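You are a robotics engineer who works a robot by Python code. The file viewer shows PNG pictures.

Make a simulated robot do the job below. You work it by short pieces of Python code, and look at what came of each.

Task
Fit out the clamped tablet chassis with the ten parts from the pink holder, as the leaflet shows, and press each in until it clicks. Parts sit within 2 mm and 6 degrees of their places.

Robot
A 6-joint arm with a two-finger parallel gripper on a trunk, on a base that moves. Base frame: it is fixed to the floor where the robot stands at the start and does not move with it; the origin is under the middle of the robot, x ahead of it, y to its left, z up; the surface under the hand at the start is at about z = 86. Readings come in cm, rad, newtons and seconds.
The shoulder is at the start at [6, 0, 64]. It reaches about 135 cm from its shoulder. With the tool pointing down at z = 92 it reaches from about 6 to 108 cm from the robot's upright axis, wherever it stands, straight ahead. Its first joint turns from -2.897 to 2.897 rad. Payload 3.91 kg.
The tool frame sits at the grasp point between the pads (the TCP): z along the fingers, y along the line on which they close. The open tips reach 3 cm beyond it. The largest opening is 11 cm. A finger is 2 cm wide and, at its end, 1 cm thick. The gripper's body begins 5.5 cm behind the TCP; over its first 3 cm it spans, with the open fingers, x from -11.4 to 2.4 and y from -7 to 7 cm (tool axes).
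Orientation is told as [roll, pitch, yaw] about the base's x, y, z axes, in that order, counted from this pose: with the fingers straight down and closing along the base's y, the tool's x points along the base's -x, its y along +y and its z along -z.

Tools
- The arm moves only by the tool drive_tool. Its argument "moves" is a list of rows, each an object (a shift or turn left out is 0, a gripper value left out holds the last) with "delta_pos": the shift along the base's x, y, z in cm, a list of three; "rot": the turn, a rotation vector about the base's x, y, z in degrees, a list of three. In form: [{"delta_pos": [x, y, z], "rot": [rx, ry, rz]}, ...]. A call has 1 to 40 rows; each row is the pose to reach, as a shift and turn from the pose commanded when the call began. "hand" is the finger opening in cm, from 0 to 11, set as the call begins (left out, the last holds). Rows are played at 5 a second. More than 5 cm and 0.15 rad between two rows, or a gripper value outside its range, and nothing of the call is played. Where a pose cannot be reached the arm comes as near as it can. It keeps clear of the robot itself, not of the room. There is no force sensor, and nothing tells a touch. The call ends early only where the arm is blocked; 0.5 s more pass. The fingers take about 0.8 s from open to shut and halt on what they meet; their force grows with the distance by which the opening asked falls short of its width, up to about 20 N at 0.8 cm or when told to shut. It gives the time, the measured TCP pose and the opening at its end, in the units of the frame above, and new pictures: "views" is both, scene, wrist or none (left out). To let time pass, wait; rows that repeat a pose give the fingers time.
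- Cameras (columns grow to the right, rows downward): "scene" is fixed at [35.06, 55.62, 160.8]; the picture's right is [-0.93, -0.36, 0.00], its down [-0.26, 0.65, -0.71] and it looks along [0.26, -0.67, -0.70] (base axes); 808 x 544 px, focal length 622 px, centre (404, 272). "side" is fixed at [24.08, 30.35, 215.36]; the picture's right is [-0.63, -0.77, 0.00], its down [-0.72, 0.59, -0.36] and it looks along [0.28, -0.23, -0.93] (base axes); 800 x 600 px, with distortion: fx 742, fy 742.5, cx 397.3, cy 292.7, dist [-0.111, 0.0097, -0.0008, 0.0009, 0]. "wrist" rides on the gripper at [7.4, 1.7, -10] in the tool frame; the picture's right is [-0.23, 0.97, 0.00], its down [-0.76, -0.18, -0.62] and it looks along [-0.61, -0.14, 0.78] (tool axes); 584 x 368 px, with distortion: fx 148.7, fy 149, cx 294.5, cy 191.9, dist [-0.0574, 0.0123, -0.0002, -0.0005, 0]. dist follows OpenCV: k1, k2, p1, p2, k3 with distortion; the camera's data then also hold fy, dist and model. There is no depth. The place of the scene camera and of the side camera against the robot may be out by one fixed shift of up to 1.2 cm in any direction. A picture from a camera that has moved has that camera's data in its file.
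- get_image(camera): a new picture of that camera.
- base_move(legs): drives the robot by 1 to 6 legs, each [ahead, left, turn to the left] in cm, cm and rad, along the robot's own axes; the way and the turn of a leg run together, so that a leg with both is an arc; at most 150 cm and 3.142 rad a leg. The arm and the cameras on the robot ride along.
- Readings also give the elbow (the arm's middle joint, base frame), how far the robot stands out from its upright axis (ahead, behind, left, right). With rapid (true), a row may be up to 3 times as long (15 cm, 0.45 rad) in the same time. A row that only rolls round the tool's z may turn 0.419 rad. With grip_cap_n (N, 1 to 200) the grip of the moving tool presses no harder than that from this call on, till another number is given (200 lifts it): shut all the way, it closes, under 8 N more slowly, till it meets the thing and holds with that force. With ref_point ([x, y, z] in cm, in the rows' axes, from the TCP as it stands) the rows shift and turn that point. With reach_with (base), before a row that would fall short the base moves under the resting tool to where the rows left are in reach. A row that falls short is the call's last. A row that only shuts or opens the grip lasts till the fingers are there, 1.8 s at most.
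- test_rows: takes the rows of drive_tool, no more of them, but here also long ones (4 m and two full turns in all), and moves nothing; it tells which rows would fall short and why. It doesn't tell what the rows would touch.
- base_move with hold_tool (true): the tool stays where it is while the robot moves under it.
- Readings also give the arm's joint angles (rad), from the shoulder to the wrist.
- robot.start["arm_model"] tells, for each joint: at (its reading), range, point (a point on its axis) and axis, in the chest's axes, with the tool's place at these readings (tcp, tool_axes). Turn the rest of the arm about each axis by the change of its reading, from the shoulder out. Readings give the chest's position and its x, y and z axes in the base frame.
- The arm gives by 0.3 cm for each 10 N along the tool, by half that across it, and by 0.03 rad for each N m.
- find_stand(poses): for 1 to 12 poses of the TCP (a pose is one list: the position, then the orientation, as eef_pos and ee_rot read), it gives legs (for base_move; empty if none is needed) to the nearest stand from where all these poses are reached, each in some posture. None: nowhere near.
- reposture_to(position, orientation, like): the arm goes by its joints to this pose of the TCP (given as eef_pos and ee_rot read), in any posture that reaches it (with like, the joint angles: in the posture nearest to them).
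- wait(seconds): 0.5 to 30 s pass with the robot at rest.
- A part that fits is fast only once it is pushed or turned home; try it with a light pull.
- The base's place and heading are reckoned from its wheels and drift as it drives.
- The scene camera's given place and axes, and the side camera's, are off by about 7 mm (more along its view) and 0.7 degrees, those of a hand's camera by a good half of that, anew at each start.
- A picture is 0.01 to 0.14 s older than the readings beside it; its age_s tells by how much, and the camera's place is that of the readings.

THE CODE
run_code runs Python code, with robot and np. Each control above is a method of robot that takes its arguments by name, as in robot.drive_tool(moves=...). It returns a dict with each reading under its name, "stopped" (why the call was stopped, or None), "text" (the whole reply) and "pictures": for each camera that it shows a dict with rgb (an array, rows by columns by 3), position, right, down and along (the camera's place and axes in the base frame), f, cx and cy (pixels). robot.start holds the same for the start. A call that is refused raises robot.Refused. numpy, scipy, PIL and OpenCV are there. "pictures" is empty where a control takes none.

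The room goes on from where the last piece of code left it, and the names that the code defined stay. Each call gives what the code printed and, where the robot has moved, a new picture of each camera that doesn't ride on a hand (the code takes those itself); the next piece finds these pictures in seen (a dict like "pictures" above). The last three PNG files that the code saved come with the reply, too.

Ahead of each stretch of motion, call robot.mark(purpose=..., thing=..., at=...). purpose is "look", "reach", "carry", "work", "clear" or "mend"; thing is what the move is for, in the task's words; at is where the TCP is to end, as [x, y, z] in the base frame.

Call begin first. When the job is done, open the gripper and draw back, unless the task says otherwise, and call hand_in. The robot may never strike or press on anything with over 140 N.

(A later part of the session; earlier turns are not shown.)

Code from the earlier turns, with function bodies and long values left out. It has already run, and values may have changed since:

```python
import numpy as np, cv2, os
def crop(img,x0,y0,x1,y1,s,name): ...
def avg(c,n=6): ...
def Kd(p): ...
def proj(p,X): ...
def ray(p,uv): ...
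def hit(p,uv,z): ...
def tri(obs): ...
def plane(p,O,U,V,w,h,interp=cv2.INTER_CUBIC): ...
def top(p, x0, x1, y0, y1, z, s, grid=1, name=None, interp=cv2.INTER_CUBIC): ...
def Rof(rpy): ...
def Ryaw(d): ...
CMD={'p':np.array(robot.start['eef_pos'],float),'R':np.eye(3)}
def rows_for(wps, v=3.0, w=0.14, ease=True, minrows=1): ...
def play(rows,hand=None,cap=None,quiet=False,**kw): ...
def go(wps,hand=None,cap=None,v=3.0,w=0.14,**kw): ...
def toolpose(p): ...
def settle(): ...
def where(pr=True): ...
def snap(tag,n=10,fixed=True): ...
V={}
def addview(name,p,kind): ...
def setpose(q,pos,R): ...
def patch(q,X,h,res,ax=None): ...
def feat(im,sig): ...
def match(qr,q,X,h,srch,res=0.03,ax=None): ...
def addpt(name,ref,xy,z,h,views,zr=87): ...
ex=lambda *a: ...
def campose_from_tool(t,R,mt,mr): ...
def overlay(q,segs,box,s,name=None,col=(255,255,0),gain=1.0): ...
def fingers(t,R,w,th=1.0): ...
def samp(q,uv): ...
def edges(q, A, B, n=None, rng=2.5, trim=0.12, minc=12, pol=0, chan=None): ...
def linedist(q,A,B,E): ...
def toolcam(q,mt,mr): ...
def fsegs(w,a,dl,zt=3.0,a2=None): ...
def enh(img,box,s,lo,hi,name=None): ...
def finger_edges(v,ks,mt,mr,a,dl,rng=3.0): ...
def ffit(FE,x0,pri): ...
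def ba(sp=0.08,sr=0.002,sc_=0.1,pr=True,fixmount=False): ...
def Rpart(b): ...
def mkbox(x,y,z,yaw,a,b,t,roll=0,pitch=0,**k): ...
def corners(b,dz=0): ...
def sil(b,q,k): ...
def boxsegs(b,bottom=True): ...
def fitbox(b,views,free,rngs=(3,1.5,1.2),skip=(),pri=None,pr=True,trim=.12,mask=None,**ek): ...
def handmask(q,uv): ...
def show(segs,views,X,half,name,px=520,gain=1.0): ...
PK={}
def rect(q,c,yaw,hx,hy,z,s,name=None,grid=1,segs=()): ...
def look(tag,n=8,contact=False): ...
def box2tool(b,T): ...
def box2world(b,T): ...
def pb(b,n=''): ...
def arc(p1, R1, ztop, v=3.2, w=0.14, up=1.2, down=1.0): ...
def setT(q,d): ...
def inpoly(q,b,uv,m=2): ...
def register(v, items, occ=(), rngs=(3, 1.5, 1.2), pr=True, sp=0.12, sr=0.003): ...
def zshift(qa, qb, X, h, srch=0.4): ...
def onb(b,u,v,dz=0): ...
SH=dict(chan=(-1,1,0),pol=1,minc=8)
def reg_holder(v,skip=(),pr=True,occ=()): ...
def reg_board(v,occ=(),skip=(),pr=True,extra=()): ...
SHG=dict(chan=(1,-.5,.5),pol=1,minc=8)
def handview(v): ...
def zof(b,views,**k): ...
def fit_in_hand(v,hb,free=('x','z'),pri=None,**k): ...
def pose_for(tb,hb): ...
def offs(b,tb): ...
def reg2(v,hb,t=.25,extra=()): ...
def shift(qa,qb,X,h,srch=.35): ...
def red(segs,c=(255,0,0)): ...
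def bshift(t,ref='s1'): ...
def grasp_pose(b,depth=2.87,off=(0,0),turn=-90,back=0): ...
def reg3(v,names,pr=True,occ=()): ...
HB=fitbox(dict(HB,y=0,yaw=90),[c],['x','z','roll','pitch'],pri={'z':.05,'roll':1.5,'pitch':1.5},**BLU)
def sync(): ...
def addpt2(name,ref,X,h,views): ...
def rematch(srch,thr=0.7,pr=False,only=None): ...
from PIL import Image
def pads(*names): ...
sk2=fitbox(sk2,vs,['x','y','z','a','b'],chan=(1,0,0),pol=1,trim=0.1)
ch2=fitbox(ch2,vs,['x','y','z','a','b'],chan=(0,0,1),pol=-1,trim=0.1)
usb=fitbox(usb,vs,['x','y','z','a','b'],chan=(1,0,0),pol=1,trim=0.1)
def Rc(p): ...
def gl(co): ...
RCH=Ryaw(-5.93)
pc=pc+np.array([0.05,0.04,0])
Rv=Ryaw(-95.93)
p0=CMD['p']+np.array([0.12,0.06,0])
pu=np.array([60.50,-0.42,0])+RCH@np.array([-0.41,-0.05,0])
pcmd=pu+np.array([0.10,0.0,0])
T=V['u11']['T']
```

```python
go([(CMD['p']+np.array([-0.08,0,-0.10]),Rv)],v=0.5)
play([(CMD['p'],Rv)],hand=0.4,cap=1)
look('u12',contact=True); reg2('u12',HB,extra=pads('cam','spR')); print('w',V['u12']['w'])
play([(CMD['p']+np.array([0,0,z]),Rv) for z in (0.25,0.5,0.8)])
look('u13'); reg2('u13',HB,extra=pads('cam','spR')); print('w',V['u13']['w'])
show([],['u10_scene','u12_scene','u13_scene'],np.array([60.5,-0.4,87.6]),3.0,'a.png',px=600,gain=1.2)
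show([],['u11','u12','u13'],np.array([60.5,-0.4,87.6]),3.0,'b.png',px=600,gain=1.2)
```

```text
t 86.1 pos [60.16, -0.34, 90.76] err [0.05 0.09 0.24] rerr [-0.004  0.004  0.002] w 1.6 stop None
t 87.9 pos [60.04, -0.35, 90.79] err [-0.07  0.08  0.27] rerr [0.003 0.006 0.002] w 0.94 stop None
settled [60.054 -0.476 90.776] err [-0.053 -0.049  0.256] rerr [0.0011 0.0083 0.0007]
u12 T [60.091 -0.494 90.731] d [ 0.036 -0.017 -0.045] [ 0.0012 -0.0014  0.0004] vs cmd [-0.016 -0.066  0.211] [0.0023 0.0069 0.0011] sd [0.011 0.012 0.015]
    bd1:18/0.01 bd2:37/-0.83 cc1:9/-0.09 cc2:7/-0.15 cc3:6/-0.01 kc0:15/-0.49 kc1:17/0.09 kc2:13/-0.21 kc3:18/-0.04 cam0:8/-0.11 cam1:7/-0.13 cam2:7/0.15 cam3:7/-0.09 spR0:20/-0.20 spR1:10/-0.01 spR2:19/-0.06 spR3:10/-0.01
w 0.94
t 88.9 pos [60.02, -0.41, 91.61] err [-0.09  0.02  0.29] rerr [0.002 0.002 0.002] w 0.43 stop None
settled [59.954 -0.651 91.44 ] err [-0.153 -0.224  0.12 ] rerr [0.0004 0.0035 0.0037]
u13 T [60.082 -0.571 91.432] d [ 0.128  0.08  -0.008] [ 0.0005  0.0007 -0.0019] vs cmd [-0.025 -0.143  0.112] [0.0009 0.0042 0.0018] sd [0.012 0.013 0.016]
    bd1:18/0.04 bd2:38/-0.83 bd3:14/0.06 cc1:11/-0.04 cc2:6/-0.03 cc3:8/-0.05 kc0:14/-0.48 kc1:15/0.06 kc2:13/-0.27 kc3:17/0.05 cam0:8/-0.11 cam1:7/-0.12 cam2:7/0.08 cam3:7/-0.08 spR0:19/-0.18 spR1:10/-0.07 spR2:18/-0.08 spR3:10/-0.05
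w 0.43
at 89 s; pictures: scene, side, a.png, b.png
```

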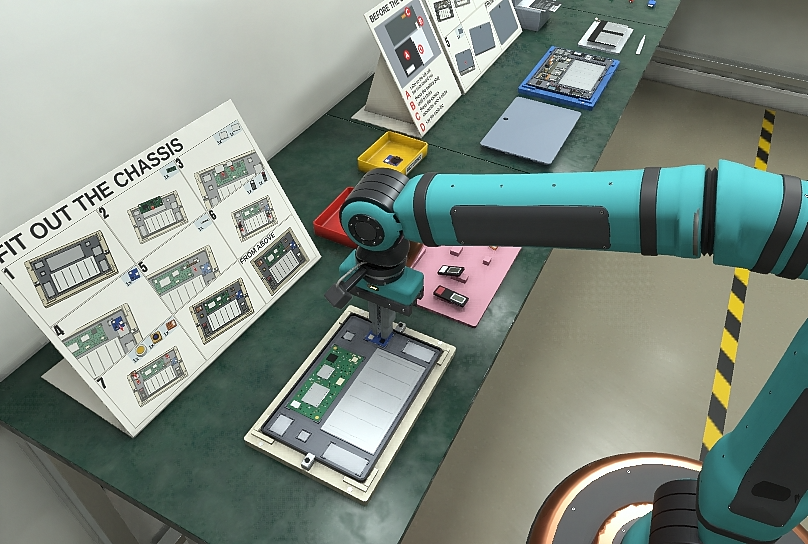

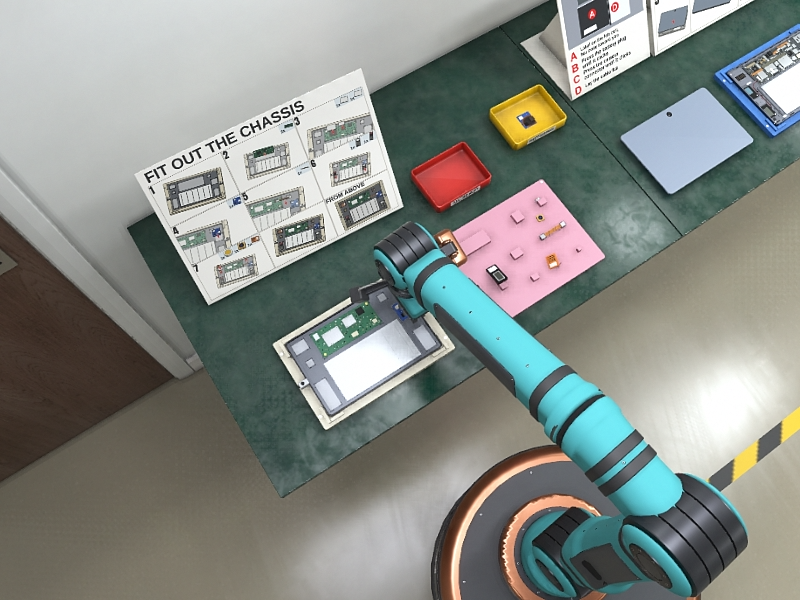

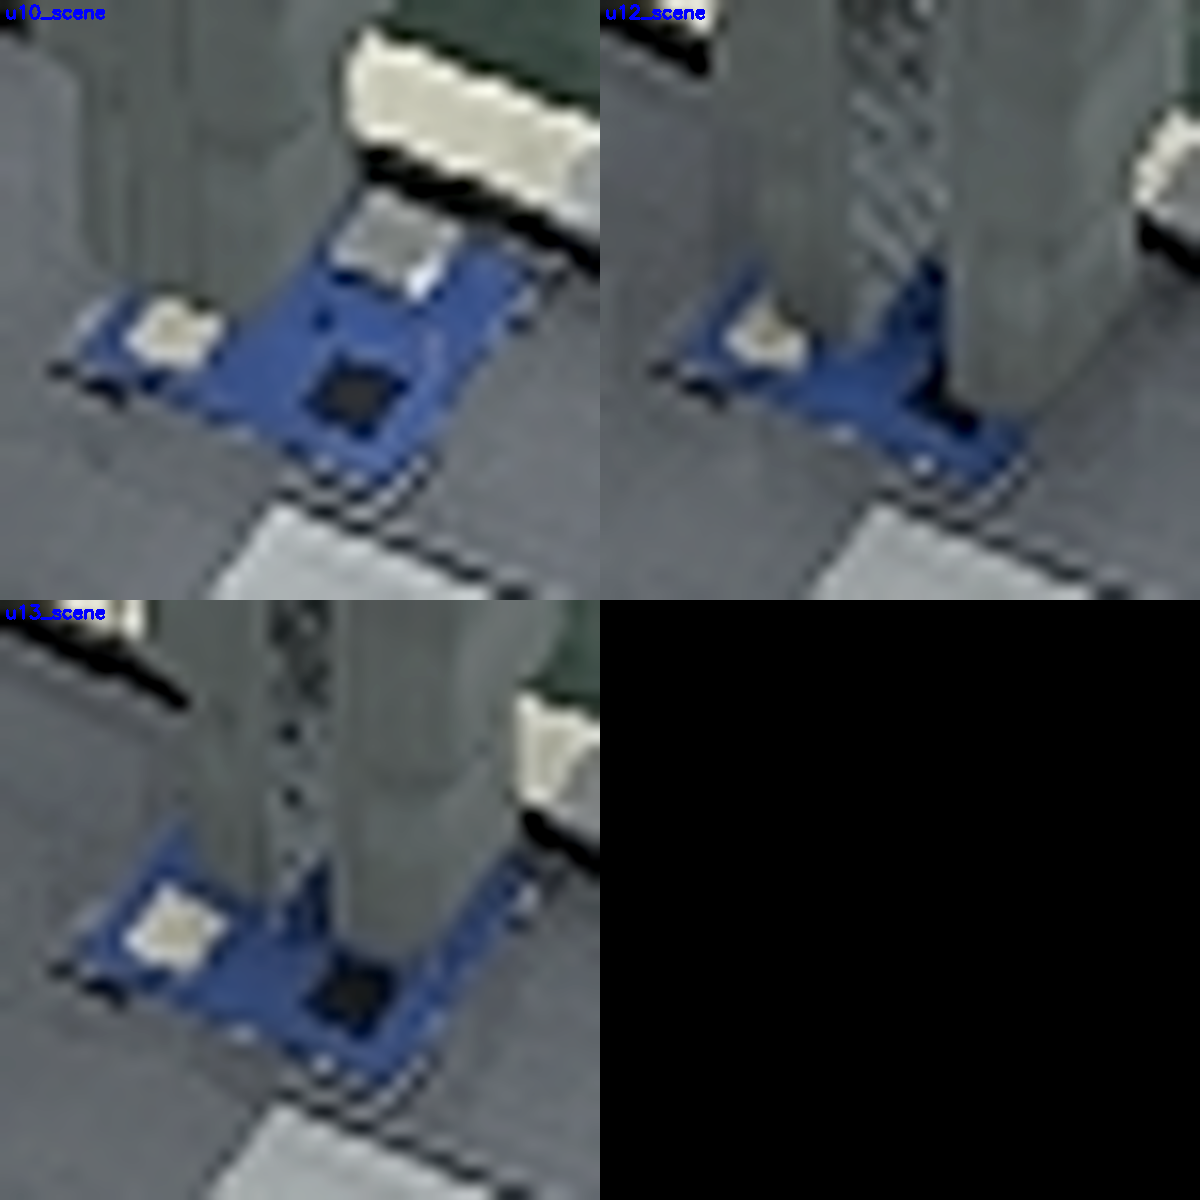

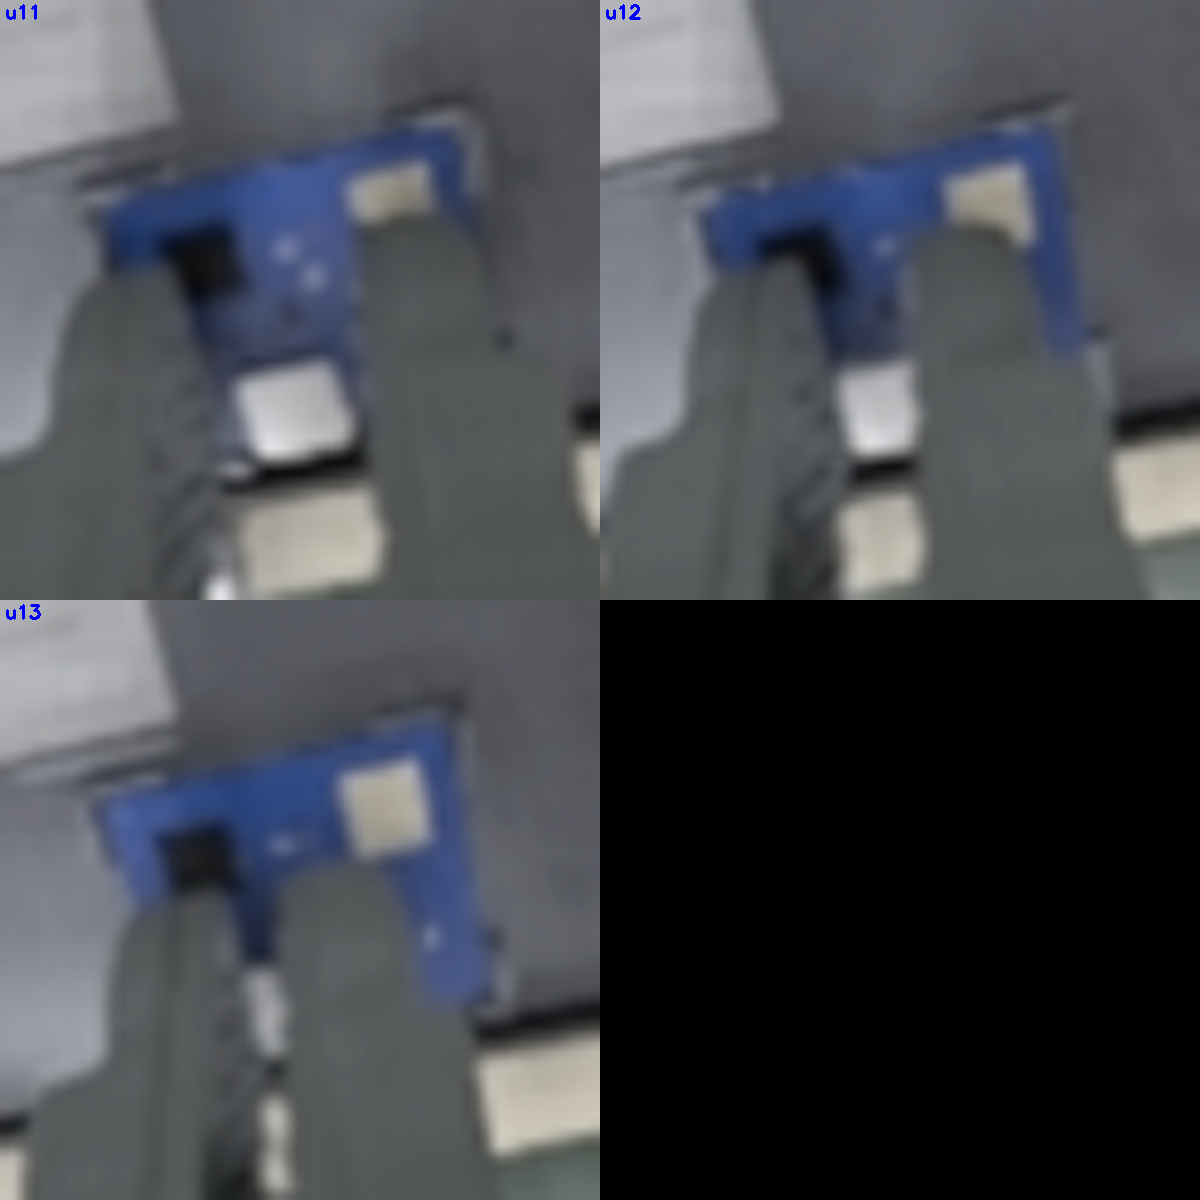

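```python
sk2s=dict(sk2,z=87.65); ch2s=dict(ch2,z=87.62)
for t in ['u7','u10','u11','u12','u13']:
    print(t)
    for n,b in [('chip',ch2s),('sock',sk2s)]:
        X=np.array([b['x'],b['y'],b['z']])
        print('  ',n,end=' '); shift(V['u10_scene'],V[t+'_scene'],X,0.55)
for t in ['u7','u13']:
    fitbox(sk2s,[t,t+'_scene'],['x','y','z'],chan=(1,0,0),pol=1,trim=0.1)
    fitbox(sk2s,[t],['x','y'],chan=(1,0,0),pol=1,trim=0.1)
    fitbox(sk2s,[t+'_scene'],['x','y'],chan=(1,0,0),pol=1,trim=0.1)
fitbox(sk2s,['u10_scene'],['x','y'],chan=(1,0,0),pol=1,trim=0.1)
for t in ['u7','u10','u13']: fitbox(ch2s,[t+'_scene'],['x','y'],chan=(0,0,1),pol=-1,trim=0.1)
bs=mkbox(60.50,-0.42,87.53,-5.93,3.4,3.0,.12)
show(red(boxsegs(bs,False))+red(boxsegs(sk2s,False)+boxsegs(ch2s,False),(0,255,0)),['u11','u13','u10_scene','u13_scene'],np.array([60.5,0,87.6]),2.4,'a.png',px=700,gain=1.3)
```

```text
u7
   chip    sock u10
   chip    sock u11
   chip    sock u12
   chip    sock u13
   chip    sock x=61.562±0.007 y=0.314±0.021 z=87.769±0.041
    u70:5/0.02 u71:5/0.02 u72:5/0.03 u73:5/-0.02 u7_scene0:3/0.17 u7_scene1:3/-0.05 u7_scene2:3/-0.13 u7_scene3:3/0.02
x=61.551±0.007 y=0.257±0.008
    u70:5/0.10 u71:5/0.05 u72:5/0.06 u73:5/0.02
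x=61.613±0.020 y=0.249±0.024
    u7_scene0:3/0.02 u7_scene1:3/-0.01 u7_scene2:3/0.02 u7_scene3:3/-0.04
x=61.548±0.007 y=0.357±0.020 z=87.684±0.043
    u130:5/0.01 u131:4/0.05 u132:2/0.06 u133:5/0.05 u13_scene0:3/-0.05 u13_scene1:3/0.00 u13_scene2:3/-0.18 u13_scene3:3/0.04
x=61.546±0.007 y=0.343±0.009
    u130:5/0.03 u131:4/0.06 u132:2/0.07 u133:5/0.06
x=61.561±0.021 y=0.346±0.031
    u13_scene0:3/-0.13 u13_scene1:3/-0.00 u13_scene2:3/-0.10 u13_scene3:3/0.05
x=61.568±0.024 y=0.465±0.034
    u10_scene0:3/-0.81 u10_scene1:2/-0.03 u10_scene2:3/-0.06 u10_scene3:3/0.01
x=59.713±0.021 y=0.308±0.025
    u7_scene0:3/0.06 u7_scene1:3/0.02 u7_scene2:3/0.11 u7_scene3:3/0.04
x=59.676±0.022 y=0.430±0.027
    u10_scene0:3/0.10 u10_scene1:3/0.05 u10_scene2:3/0.09 u10_scene3:3/0.10
x=59.688±0.022 y=0.416±0.031
    u13_scene0:3/0.17 u13_scene1:3/-0.03 u13_scene2:3/0.27 u13_scene3:3/-0.05
at 89 s; pictures: a.png
```

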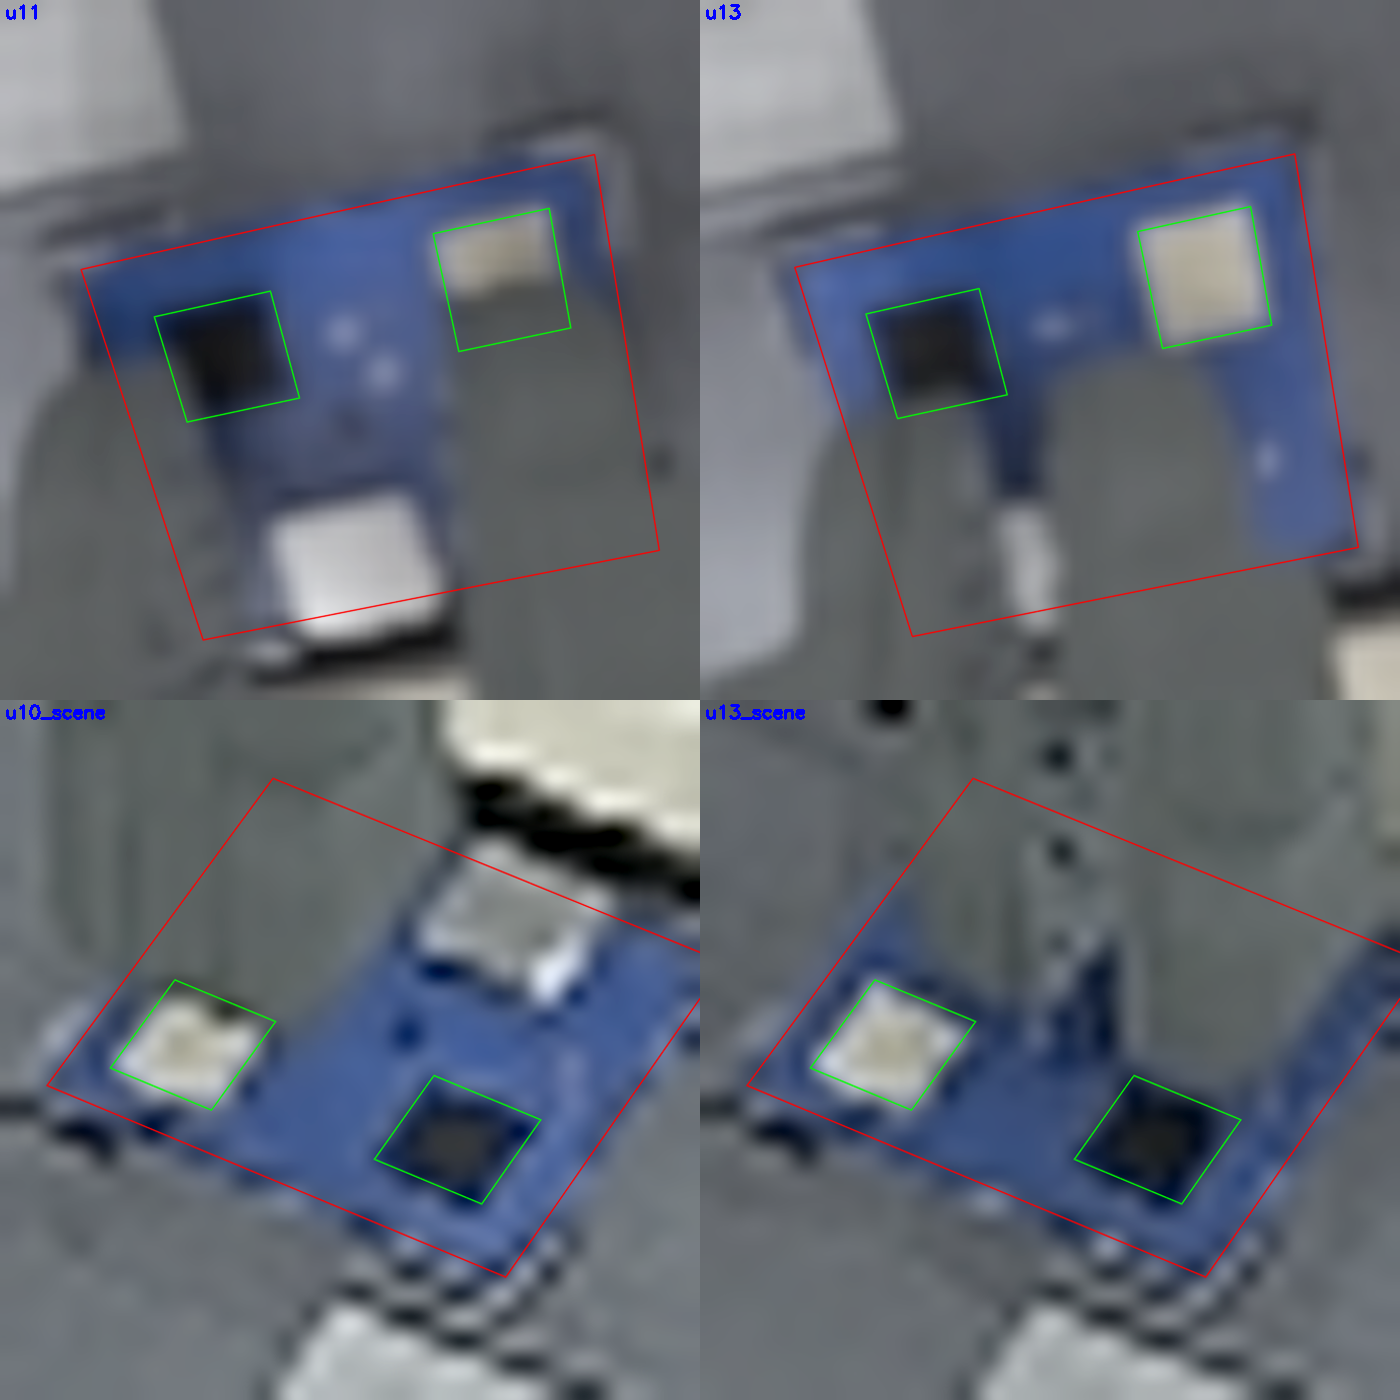

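```python
c0=proj(V['u10_scene'],np.array([60.6,0.4,87.55])); print(c0)
x0,y0=int(c0[0])-16,int(c0[1])-12
ims=[]
for t in ['u7','u9','u10','u11','u12','u13']:
    a=V[t+'_scene']['rgb'][y0:y0+24,x0:x0+32].astype(float)
    ims.append(cv2.resize(np.clip(a*1.5,0,255).astype(np.uint8),None,fx=18,fy=18,interpolation=cv2.INTER_NEAREST))
Image.fromarray(np.vstack([np.hstack(ims[:3]),np.hstack(ims[3:])])).save('a.png')
for t in ['u7','u11','u12','u13']:
    print(t,[shift(V['u10_scene'],V[t+'_scene'],np.array([b['x'],b['y'],b['z']]),0.5) for b in (ch2s,sk2s)])
```

```text
[376.3810258  338.94346594]
u7 [' 0.032 -0.141 (0.96)', ' 0.052 -0.176 (0.91)']
u11 [' 0.010 -0.001 (0.64)', '-0.032  0.075 (0.79)']
u12 [' 0.021  0.012 (0.47)', ' 0.028  0.069 (0.82)']
u13 [' 0.014 -0.052 (0.92)', ' 0.015 -0.049 (0.91)']
at 89 s; pictures: a.png
```

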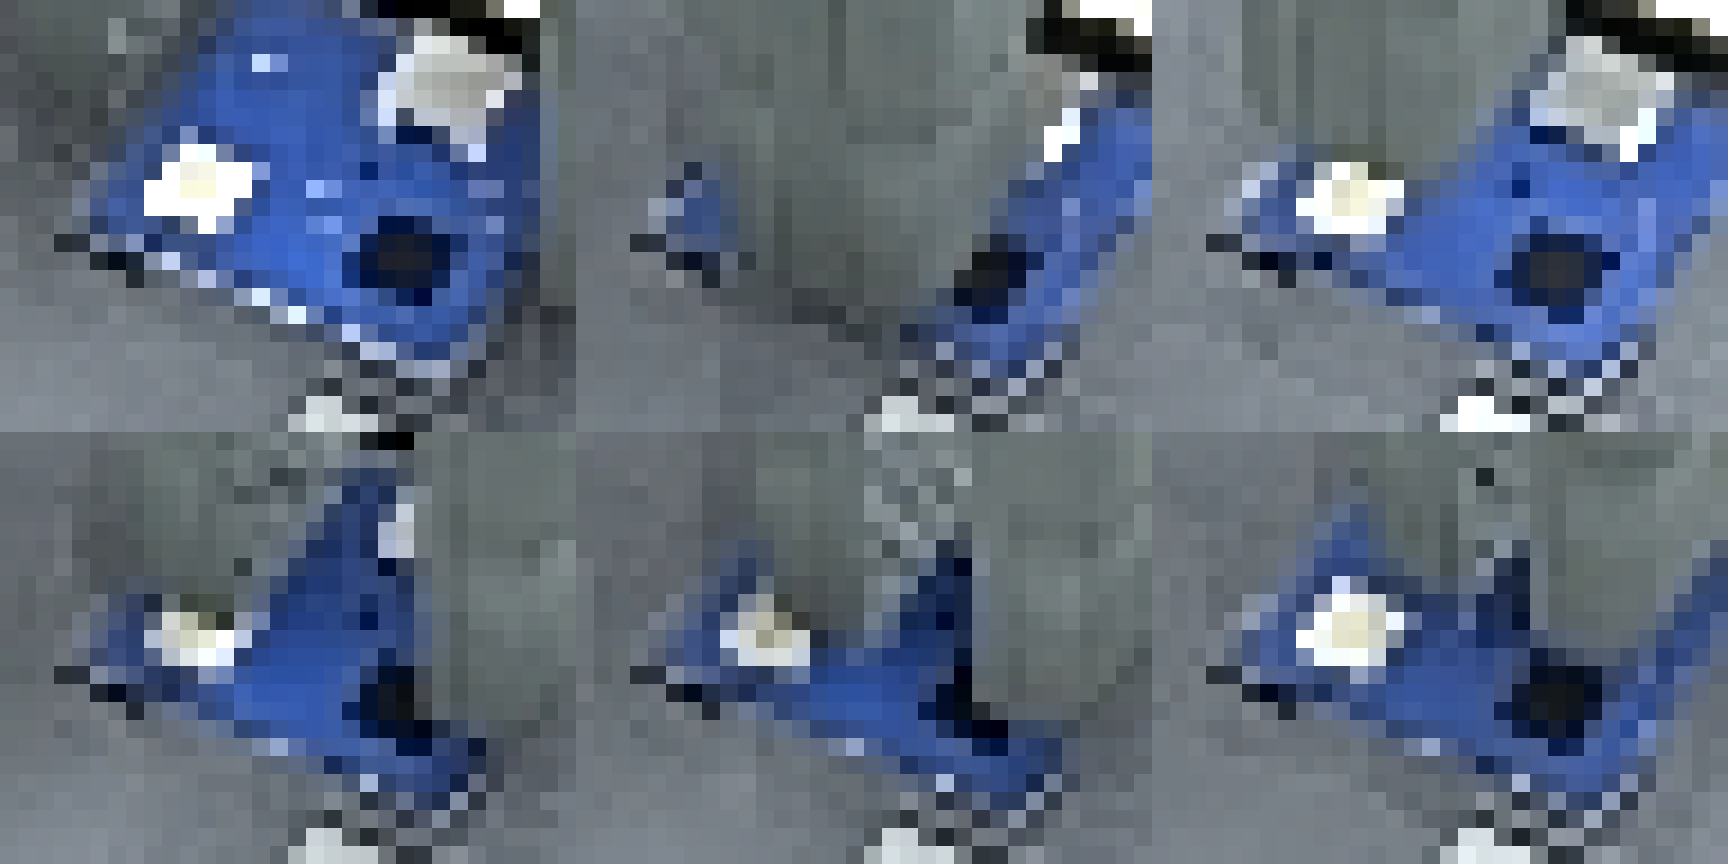

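```python
PK['sk2']=dict(sk2s,x=61.548,y=0.345); PK['ch2']=dict(ch2s,x=59.67,y=0.39); PK['blueS']=bs
ps=np.array([64.98,8.86,90.68])
robot.mark(purpose='work',thing='small shield and main board',at=[float(x) for x in ps])
rows=arc(ps+np.array([0.06,0.02,0.05]),Rv,92.4,v=2.6,up=0.5,down=1.0)
play(rows,hand=2.3,cap=8)
look('v1')
def reg4(t,extra=(),occ=(),skip=()):
    return reg_board(t,occ=list(occ),skip=('fB','cB','fS','cS')+tuple(skip),extra=list(extra))
reg4('v1',extra=pads('sim','coin','spL'))
T=V['v1']['T']
shS=dict(PK['shS'],z=87.75,y=8.86); shB=dict(PK['shB'],z=87.75,y=12.94)
shS=fitbox(shS,['v1'],['x','y'],**SH); shB=fitbox(shB,['v1','v1_scene'],['x','y','z'],**SH)
print(RCH.T@(T[0]-np.array([shS['x'],shS['y'],0])))
show(red(fingers(*T,V['v1']['w']+.1))+red(boxsegs(shS,False)+boxsegs(shB,False),(0,255,0)),['v1','v1_scene'],np.array([64.9,9.5,87.6]),3.5,'a.png',px=800,gain=1.0)
```

```text
t 91.1 pos [64.97, 8.95, 91.0] err [-0.07  0.07  0.27] rerr [0.001 0.002 0.002] w 2.33 stop None
settled [64.906  8.896 90.907] err [-0.134  0.016  0.177] rerr [0.0013 0.0058 0.0002]
v1 T [64.986  8.769 90.846] d [ 0.08  -0.128 -0.061] [ 0.0009 -0.0032  0.0009] vs cmd [-0.054 -0.111  0.116] [0.0022 0.0026 0.0011] sd [0.01  0.009 0.014]
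    bd0:40/0.09 bd1:27/0.15 bd2:19/-0.28 bd3:21/-0.01 wc0:8/-0.12 wc1:7/-0.25 wc2:8/-0.43 wc3:7/-0.17 cc0:4/-0.17 cc1:5/0.08 kc0:6/-0.03 kc1:6/0.05 kc2:5/0.11 sim1:22/-0.29 sim2:8/-0.03 sim3:20/-0.00 coin0:9/-0.42 coin1:14/-0.05 coin2:8/-0.23 coin3:14/0.03 spL0:39/-0.03 spL1:28/0.06 spL2:32/-0.03 spL3:26/-0.14
x=64.982±1.000 y=8.860±1.000
    
x=64.478±0.995 y=12.727±0.352 z=87.827±0.941
    v12:2/0.00
[ 1.35930327e-02 -9.01945622e-02  9.08458671e+01]
at 91 s; pictures: scene, side, a.png
```

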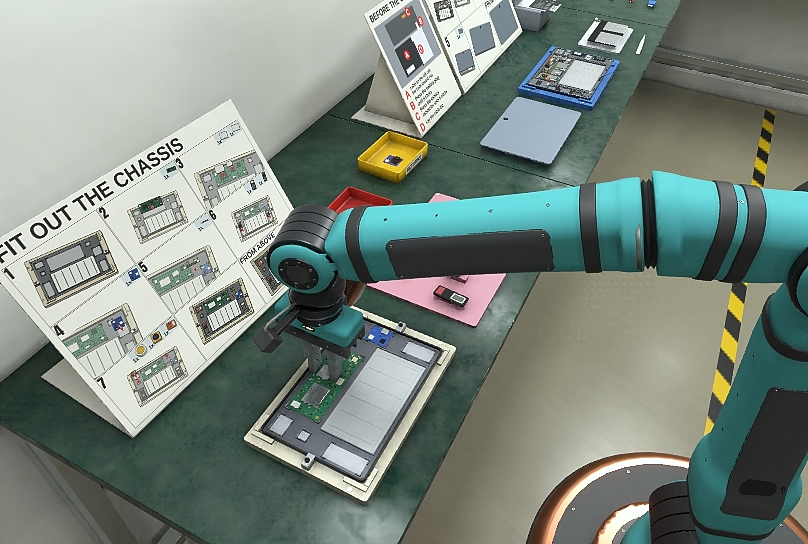

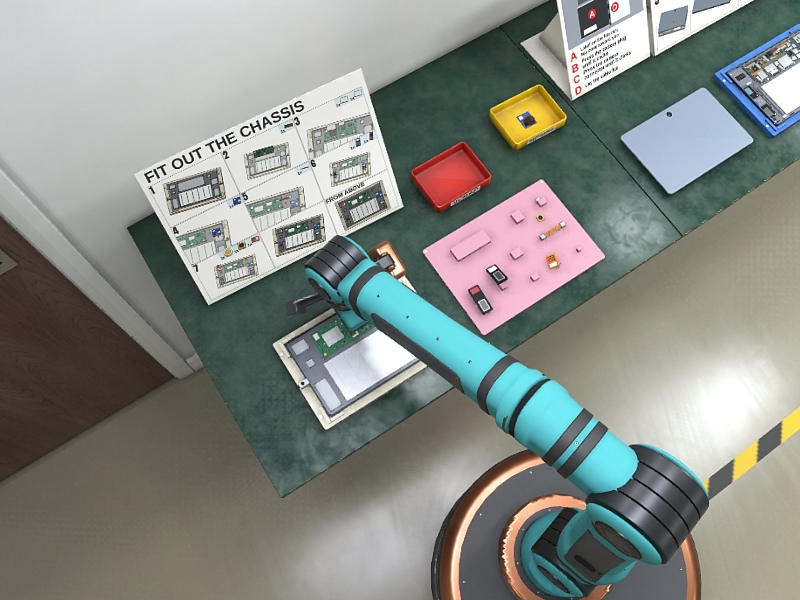

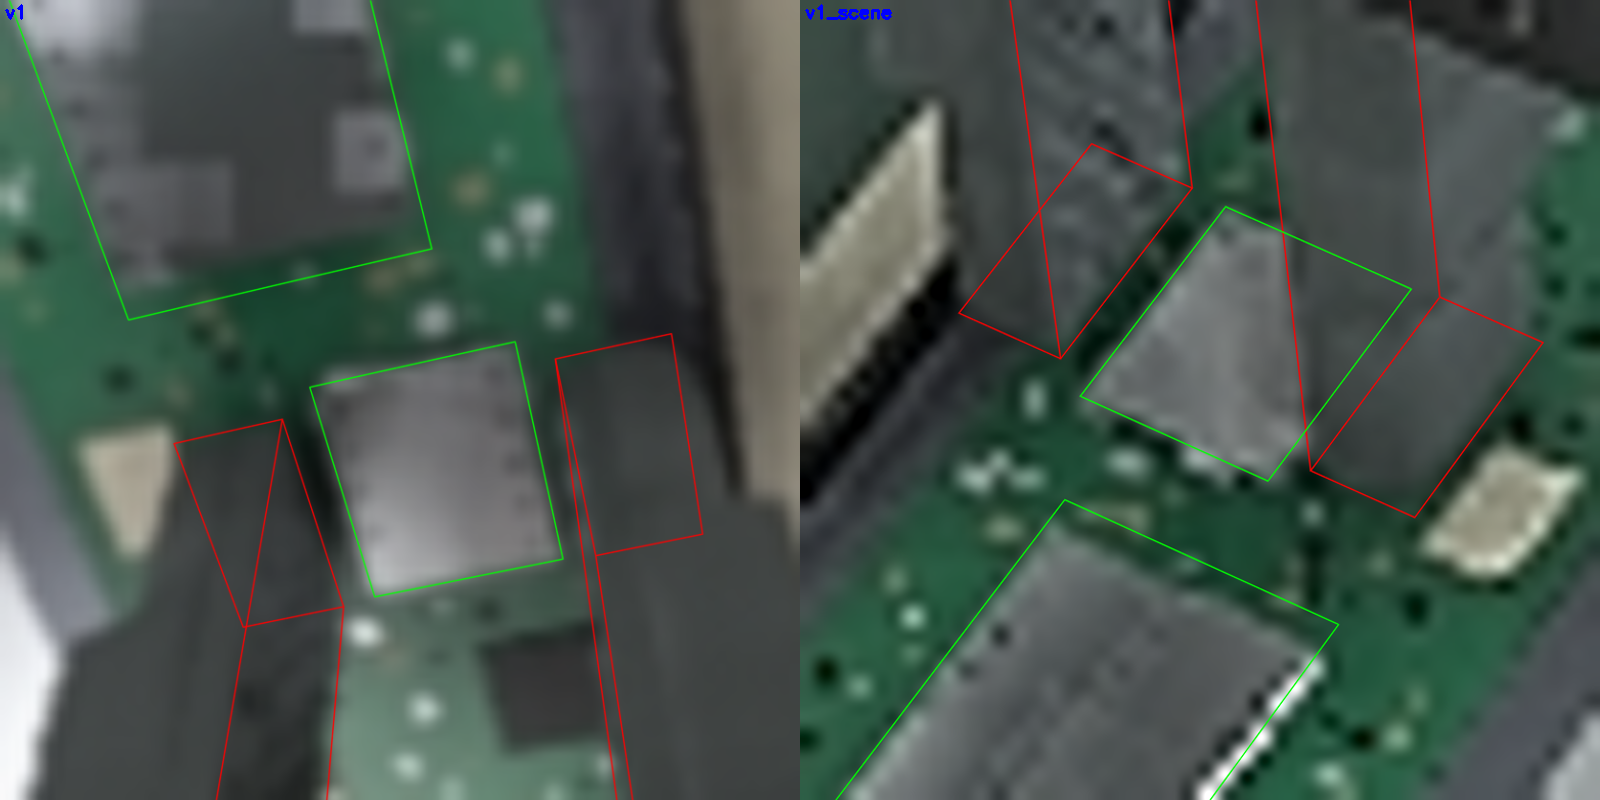

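```python
shB=dict(PK['shB'],z=87.75,y=12.94)
shS=fitbox(shS,['v1','v1_scene'],['x','y','z'],**SHG); shB=fitbox(shB,['v1','v1_scene'],['x','y','z'],**SHG)
print(RCH.T@(T[0]-np.array([shS['x'],shS['y'],0])))
go([(CMD['p']+np.array([0.0,0.05,-0.19]),Rv)],v=0.5)
play([(CMD['p'],Rv)],hand=1.35,cap=1)
look('v2',contact=True); reg4('v2',extra=pads('sim','coin','spL')); print('w',V['v2']['w'])
play([(CMD['p']+np.array([0,0,z]),Rv) for z in (0.25,0.5,0.8)])
look('v3'); reg4('v3',extra=pads('sim','coin','spL')); print('w',V['v3']['w'])
for t in ['u13','v1','v2','v3']: print(t,bshift(t))
show([],['v1','v2','v3','v3_scene'],np.array([64.9,9.5,87.6]),3.5,'a.png',px=600,gain=1.2)
```

```text
x=64.969±0.010 y=8.882±0.024 z=87.779±0.037
    v10:12/-0.96 v11:13/-0.04 v12:11/-0.09 v13:13/-0.21 v1_scene0:7/-0.78 v1_scene1:3/-0.25 v1_scene2:3/-0.12 v1_scene3:8/0.02
x=64.475±0.010 y=12.915±0.008 z=87.722±0.030
    v10:21/-0.07 v11:28/-0.04 v12:18/-0.38 v13:28/-0.33 v1_scene0:11/-0.31 v1_scene1:14/-0.51 v1_scene2:10/-0.19 v1_scene3:14/0.15
[ 2.84374083e-02 -1.10294590e-01  9.08458671e+01]
t 91.6 pos [64.92, 9.05, 90.72] err [-0.12  0.12  0.18] rerr [0.001 0.004 0.002] w 2.33 stop None
t 96.2 pos [64.96, 8.99, 90.65] err [-0.08  0.06  0.11] rerr [ 0.004 -0.     0.002] w 1.8 stop None
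settled [64.932  8.855 90.637] err [-0.108 -0.075  0.097] rerr [0.0033 0.003  0.0014]
v2 T [65.005  8.79  90.638] d [ 0.073 -0.064  0.002] [ 0.0008 -0.0033 -0.0002] vs cmd [-0.035 -0.14   0.098] [ 0.0042 -0.0003  0.0012] sd [0.009 0.009 0.016]
    bd0:40/0.13 bd1:26/0.12 bd2:14/-0.26 bd3:21/0.03 wc0:9/-0.21 wc1:7/-0.22 wc2:8/-0.50 wc3:8/-0.20 cc0:4/-0.23 cc1:5/0.18 kc0:4/-0.01 kc1:6/0.05 sim1:25/-0.31 sim2:9/-0.06 sim3:20/0.04 coin0:9/-0.40 coin1:14/-0.04 coin2:8/-0.23 coin3:15/0.02 spL0:39/-0.07 spL1:29/0.07 spL2:33/-0.04 spL3:27/-0.13
w 1.8
t 97.3 pos [64.96, 8.93, 91.39] err [-0.08  0.    0.05] rerr [ 0.004 -0.     0.002] w 1.8 stop None
settled [64.944  8.85  91.239] err [-0.096 -0.08  -0.101] rerr [0.005  0.0011 0.0018]
v3 T [64.993  8.756 91.351] d [ 0.049 -0.094  0.112] [ 0.0001 -0.0026 -0.0007] vs cmd [-0.047 -0.174  0.011] [ 0.0051 -0.0015  0.0011] sd [0.011 0.01  0.017]
    bd0:40/0.12 bd1:28/0.10 bd2:14/-0.10 bd3:22/0.06 wc0:8/-0.17 wc1:7/-0.19 wc2:8/-0.39 wc3:7/-0.15 cc0:3/-0.24 cc1:5/0.12 kc0:4/0.12 kc1:6/0.07 sim1:21/-0.26 sim2:8/-0.04 sim3:22/0.03 coin0:9/-0.41 coin1:13/0.03 coin2:8/-0.19 coin3:13/0.05 spL0:37/-0.04 spL1:26/0.06 spL2:32/-0.04 spL3:25/-0.12
w 1.8
u13   0.012 -0.005 (0.99)| 0.009 -0.002 (0.99)|-0.006  0.008 (0.99)|-0.009  0.003 (0.96)
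u13 None
v1    0.009  0.000 (0.98)| 0.009 -0.003 (0.98)|-0.030  0.006 (0.96)|-0.008 -0.004 (0.94)
v1 None
v2    0.010  0.001 (0.98)| 0.010 -0.001 (0.98)|-0.029  0.020 (0.96)|-0.005 -0.002 (0.95)
v2 None
v3    0.010  0.002 (0.98)| 0.006 -0.002 (0.98)|-0.019  0.001 (0.98)|-0.007 -0.003 (0.94)
v3 None
at 97 s; pictures: scene, side, a.png
```

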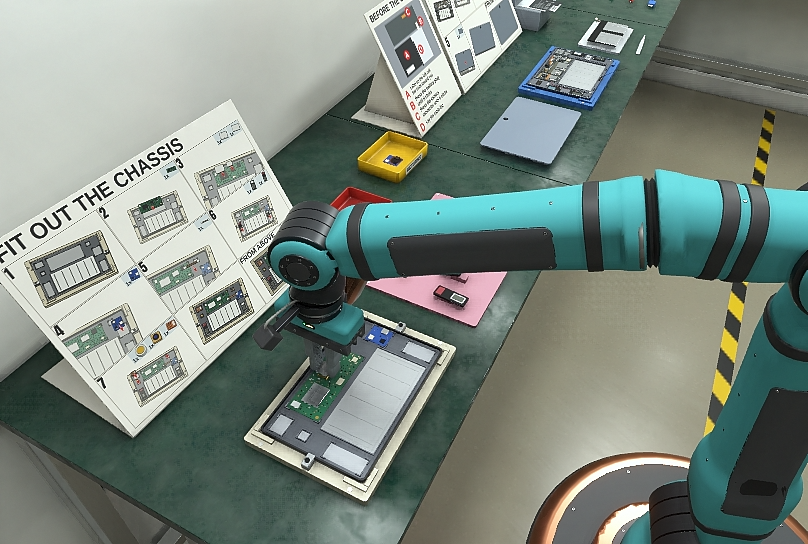

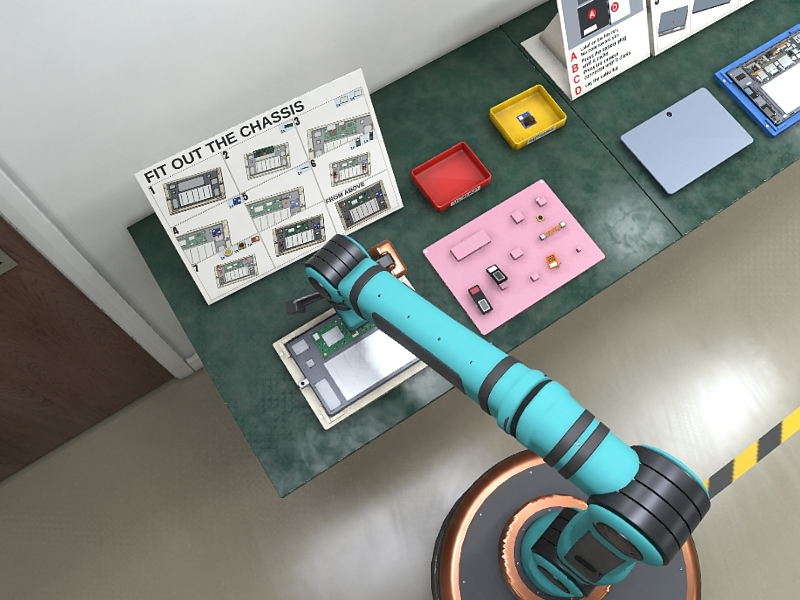

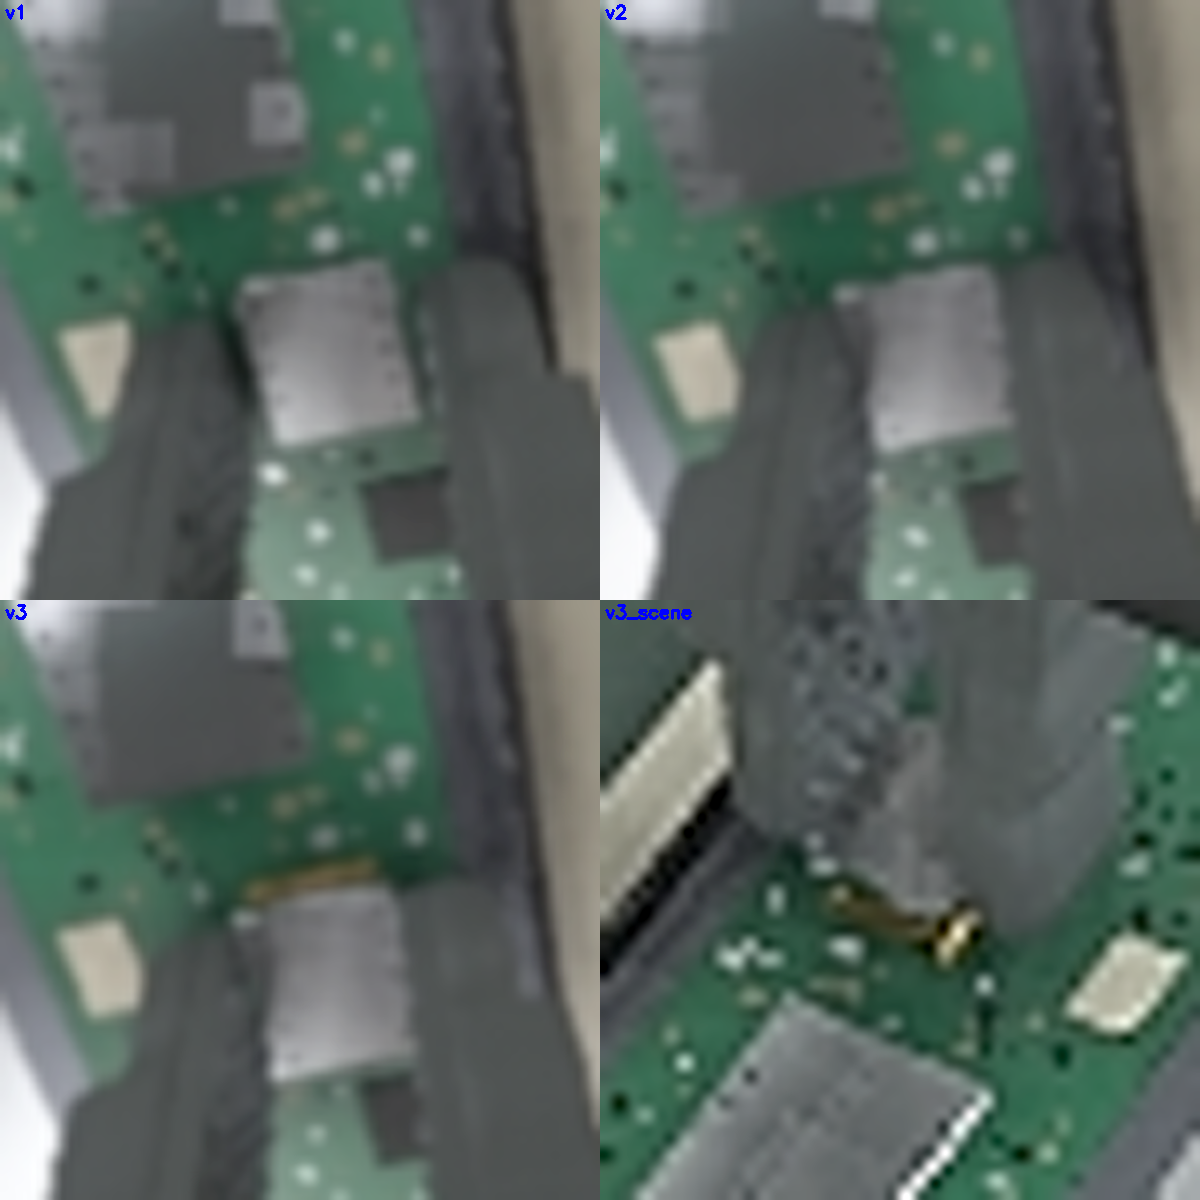

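```python
robot.mark(purpose='mend',thing='small shield',at=[65.0,8.8,90.8])
x,y=CMD['p'][:2]
play([(np.array([x,y,z]),Rv) for z in (91.8,91.8,91.3,90.95,90.72)])
look('v4'); reg4('v4',extra=pads('sim','coin','spL')); print('w',V['v4']['w'])
HS=box2tool(dict(shS,z=87.75),V['v2']['T']); wb=box2world(HS,V['v4']['T']); pb(wb); pb(shS)
show([],['v2','v4','v2_scene','v4_scene'],np.array([64.9,9.2,87.6]),2.5,'a.png',px=600,gain=1.2)
```

```text
t 98.8 pos [64.8, 9.06, 90.84] err [-0.24  0.13  0.12] rerr [ 0.004 -0.     0.002] w 1.8 stop None
settled [64.887  8.955 90.794] err [-0.153  0.025  0.074] rerr [0.0022 0.0028 0.0004]
v4 T [64.927  8.867 90.815] d [ 0.04  -0.089  0.021] [ 0.0021 -0.0029  0.0007] vs cmd [-0.113 -0.063  0.095] [ 0.0044 -0.0001  0.0011] sd [0.01  0.009 0.016]
    bd0:40/0.14 bd1:26/0.09 bd2:14/-0.11 bd3:20/0.04 wc0:8/-0.15 wc1:7/-0.11 wc2:8/-0.65 wc3:7/-0.13 cc0:4/-0.20 cc1:5/0.08 kc0:3/0.03 kc1:6/0.07 sim1:22/-0.33 sim2:8/-0.06 sim3:22/0.01 coin0:9/-0.42 coin1:14/-0.01 coin2:8/-0.20 coin3:14/0.13 spL0:38/-0.08 spL1:28/0.07 spL2:32/-0.06 spL3:26/-0.14
w 1.8
 x=64.890 y=8.959 z=87.927 yaw=-5.904 roll=0.010 pitch=0.012 a=1.824 b=2.212 t=0.230
 x=64.969 y=8.882 z=87.779 yaw=-5.900 roll=0.000 pitch=0.000 a=1.824 b=2.212 t=0.230
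at 99 s; pictures: scene, side, a.png
```

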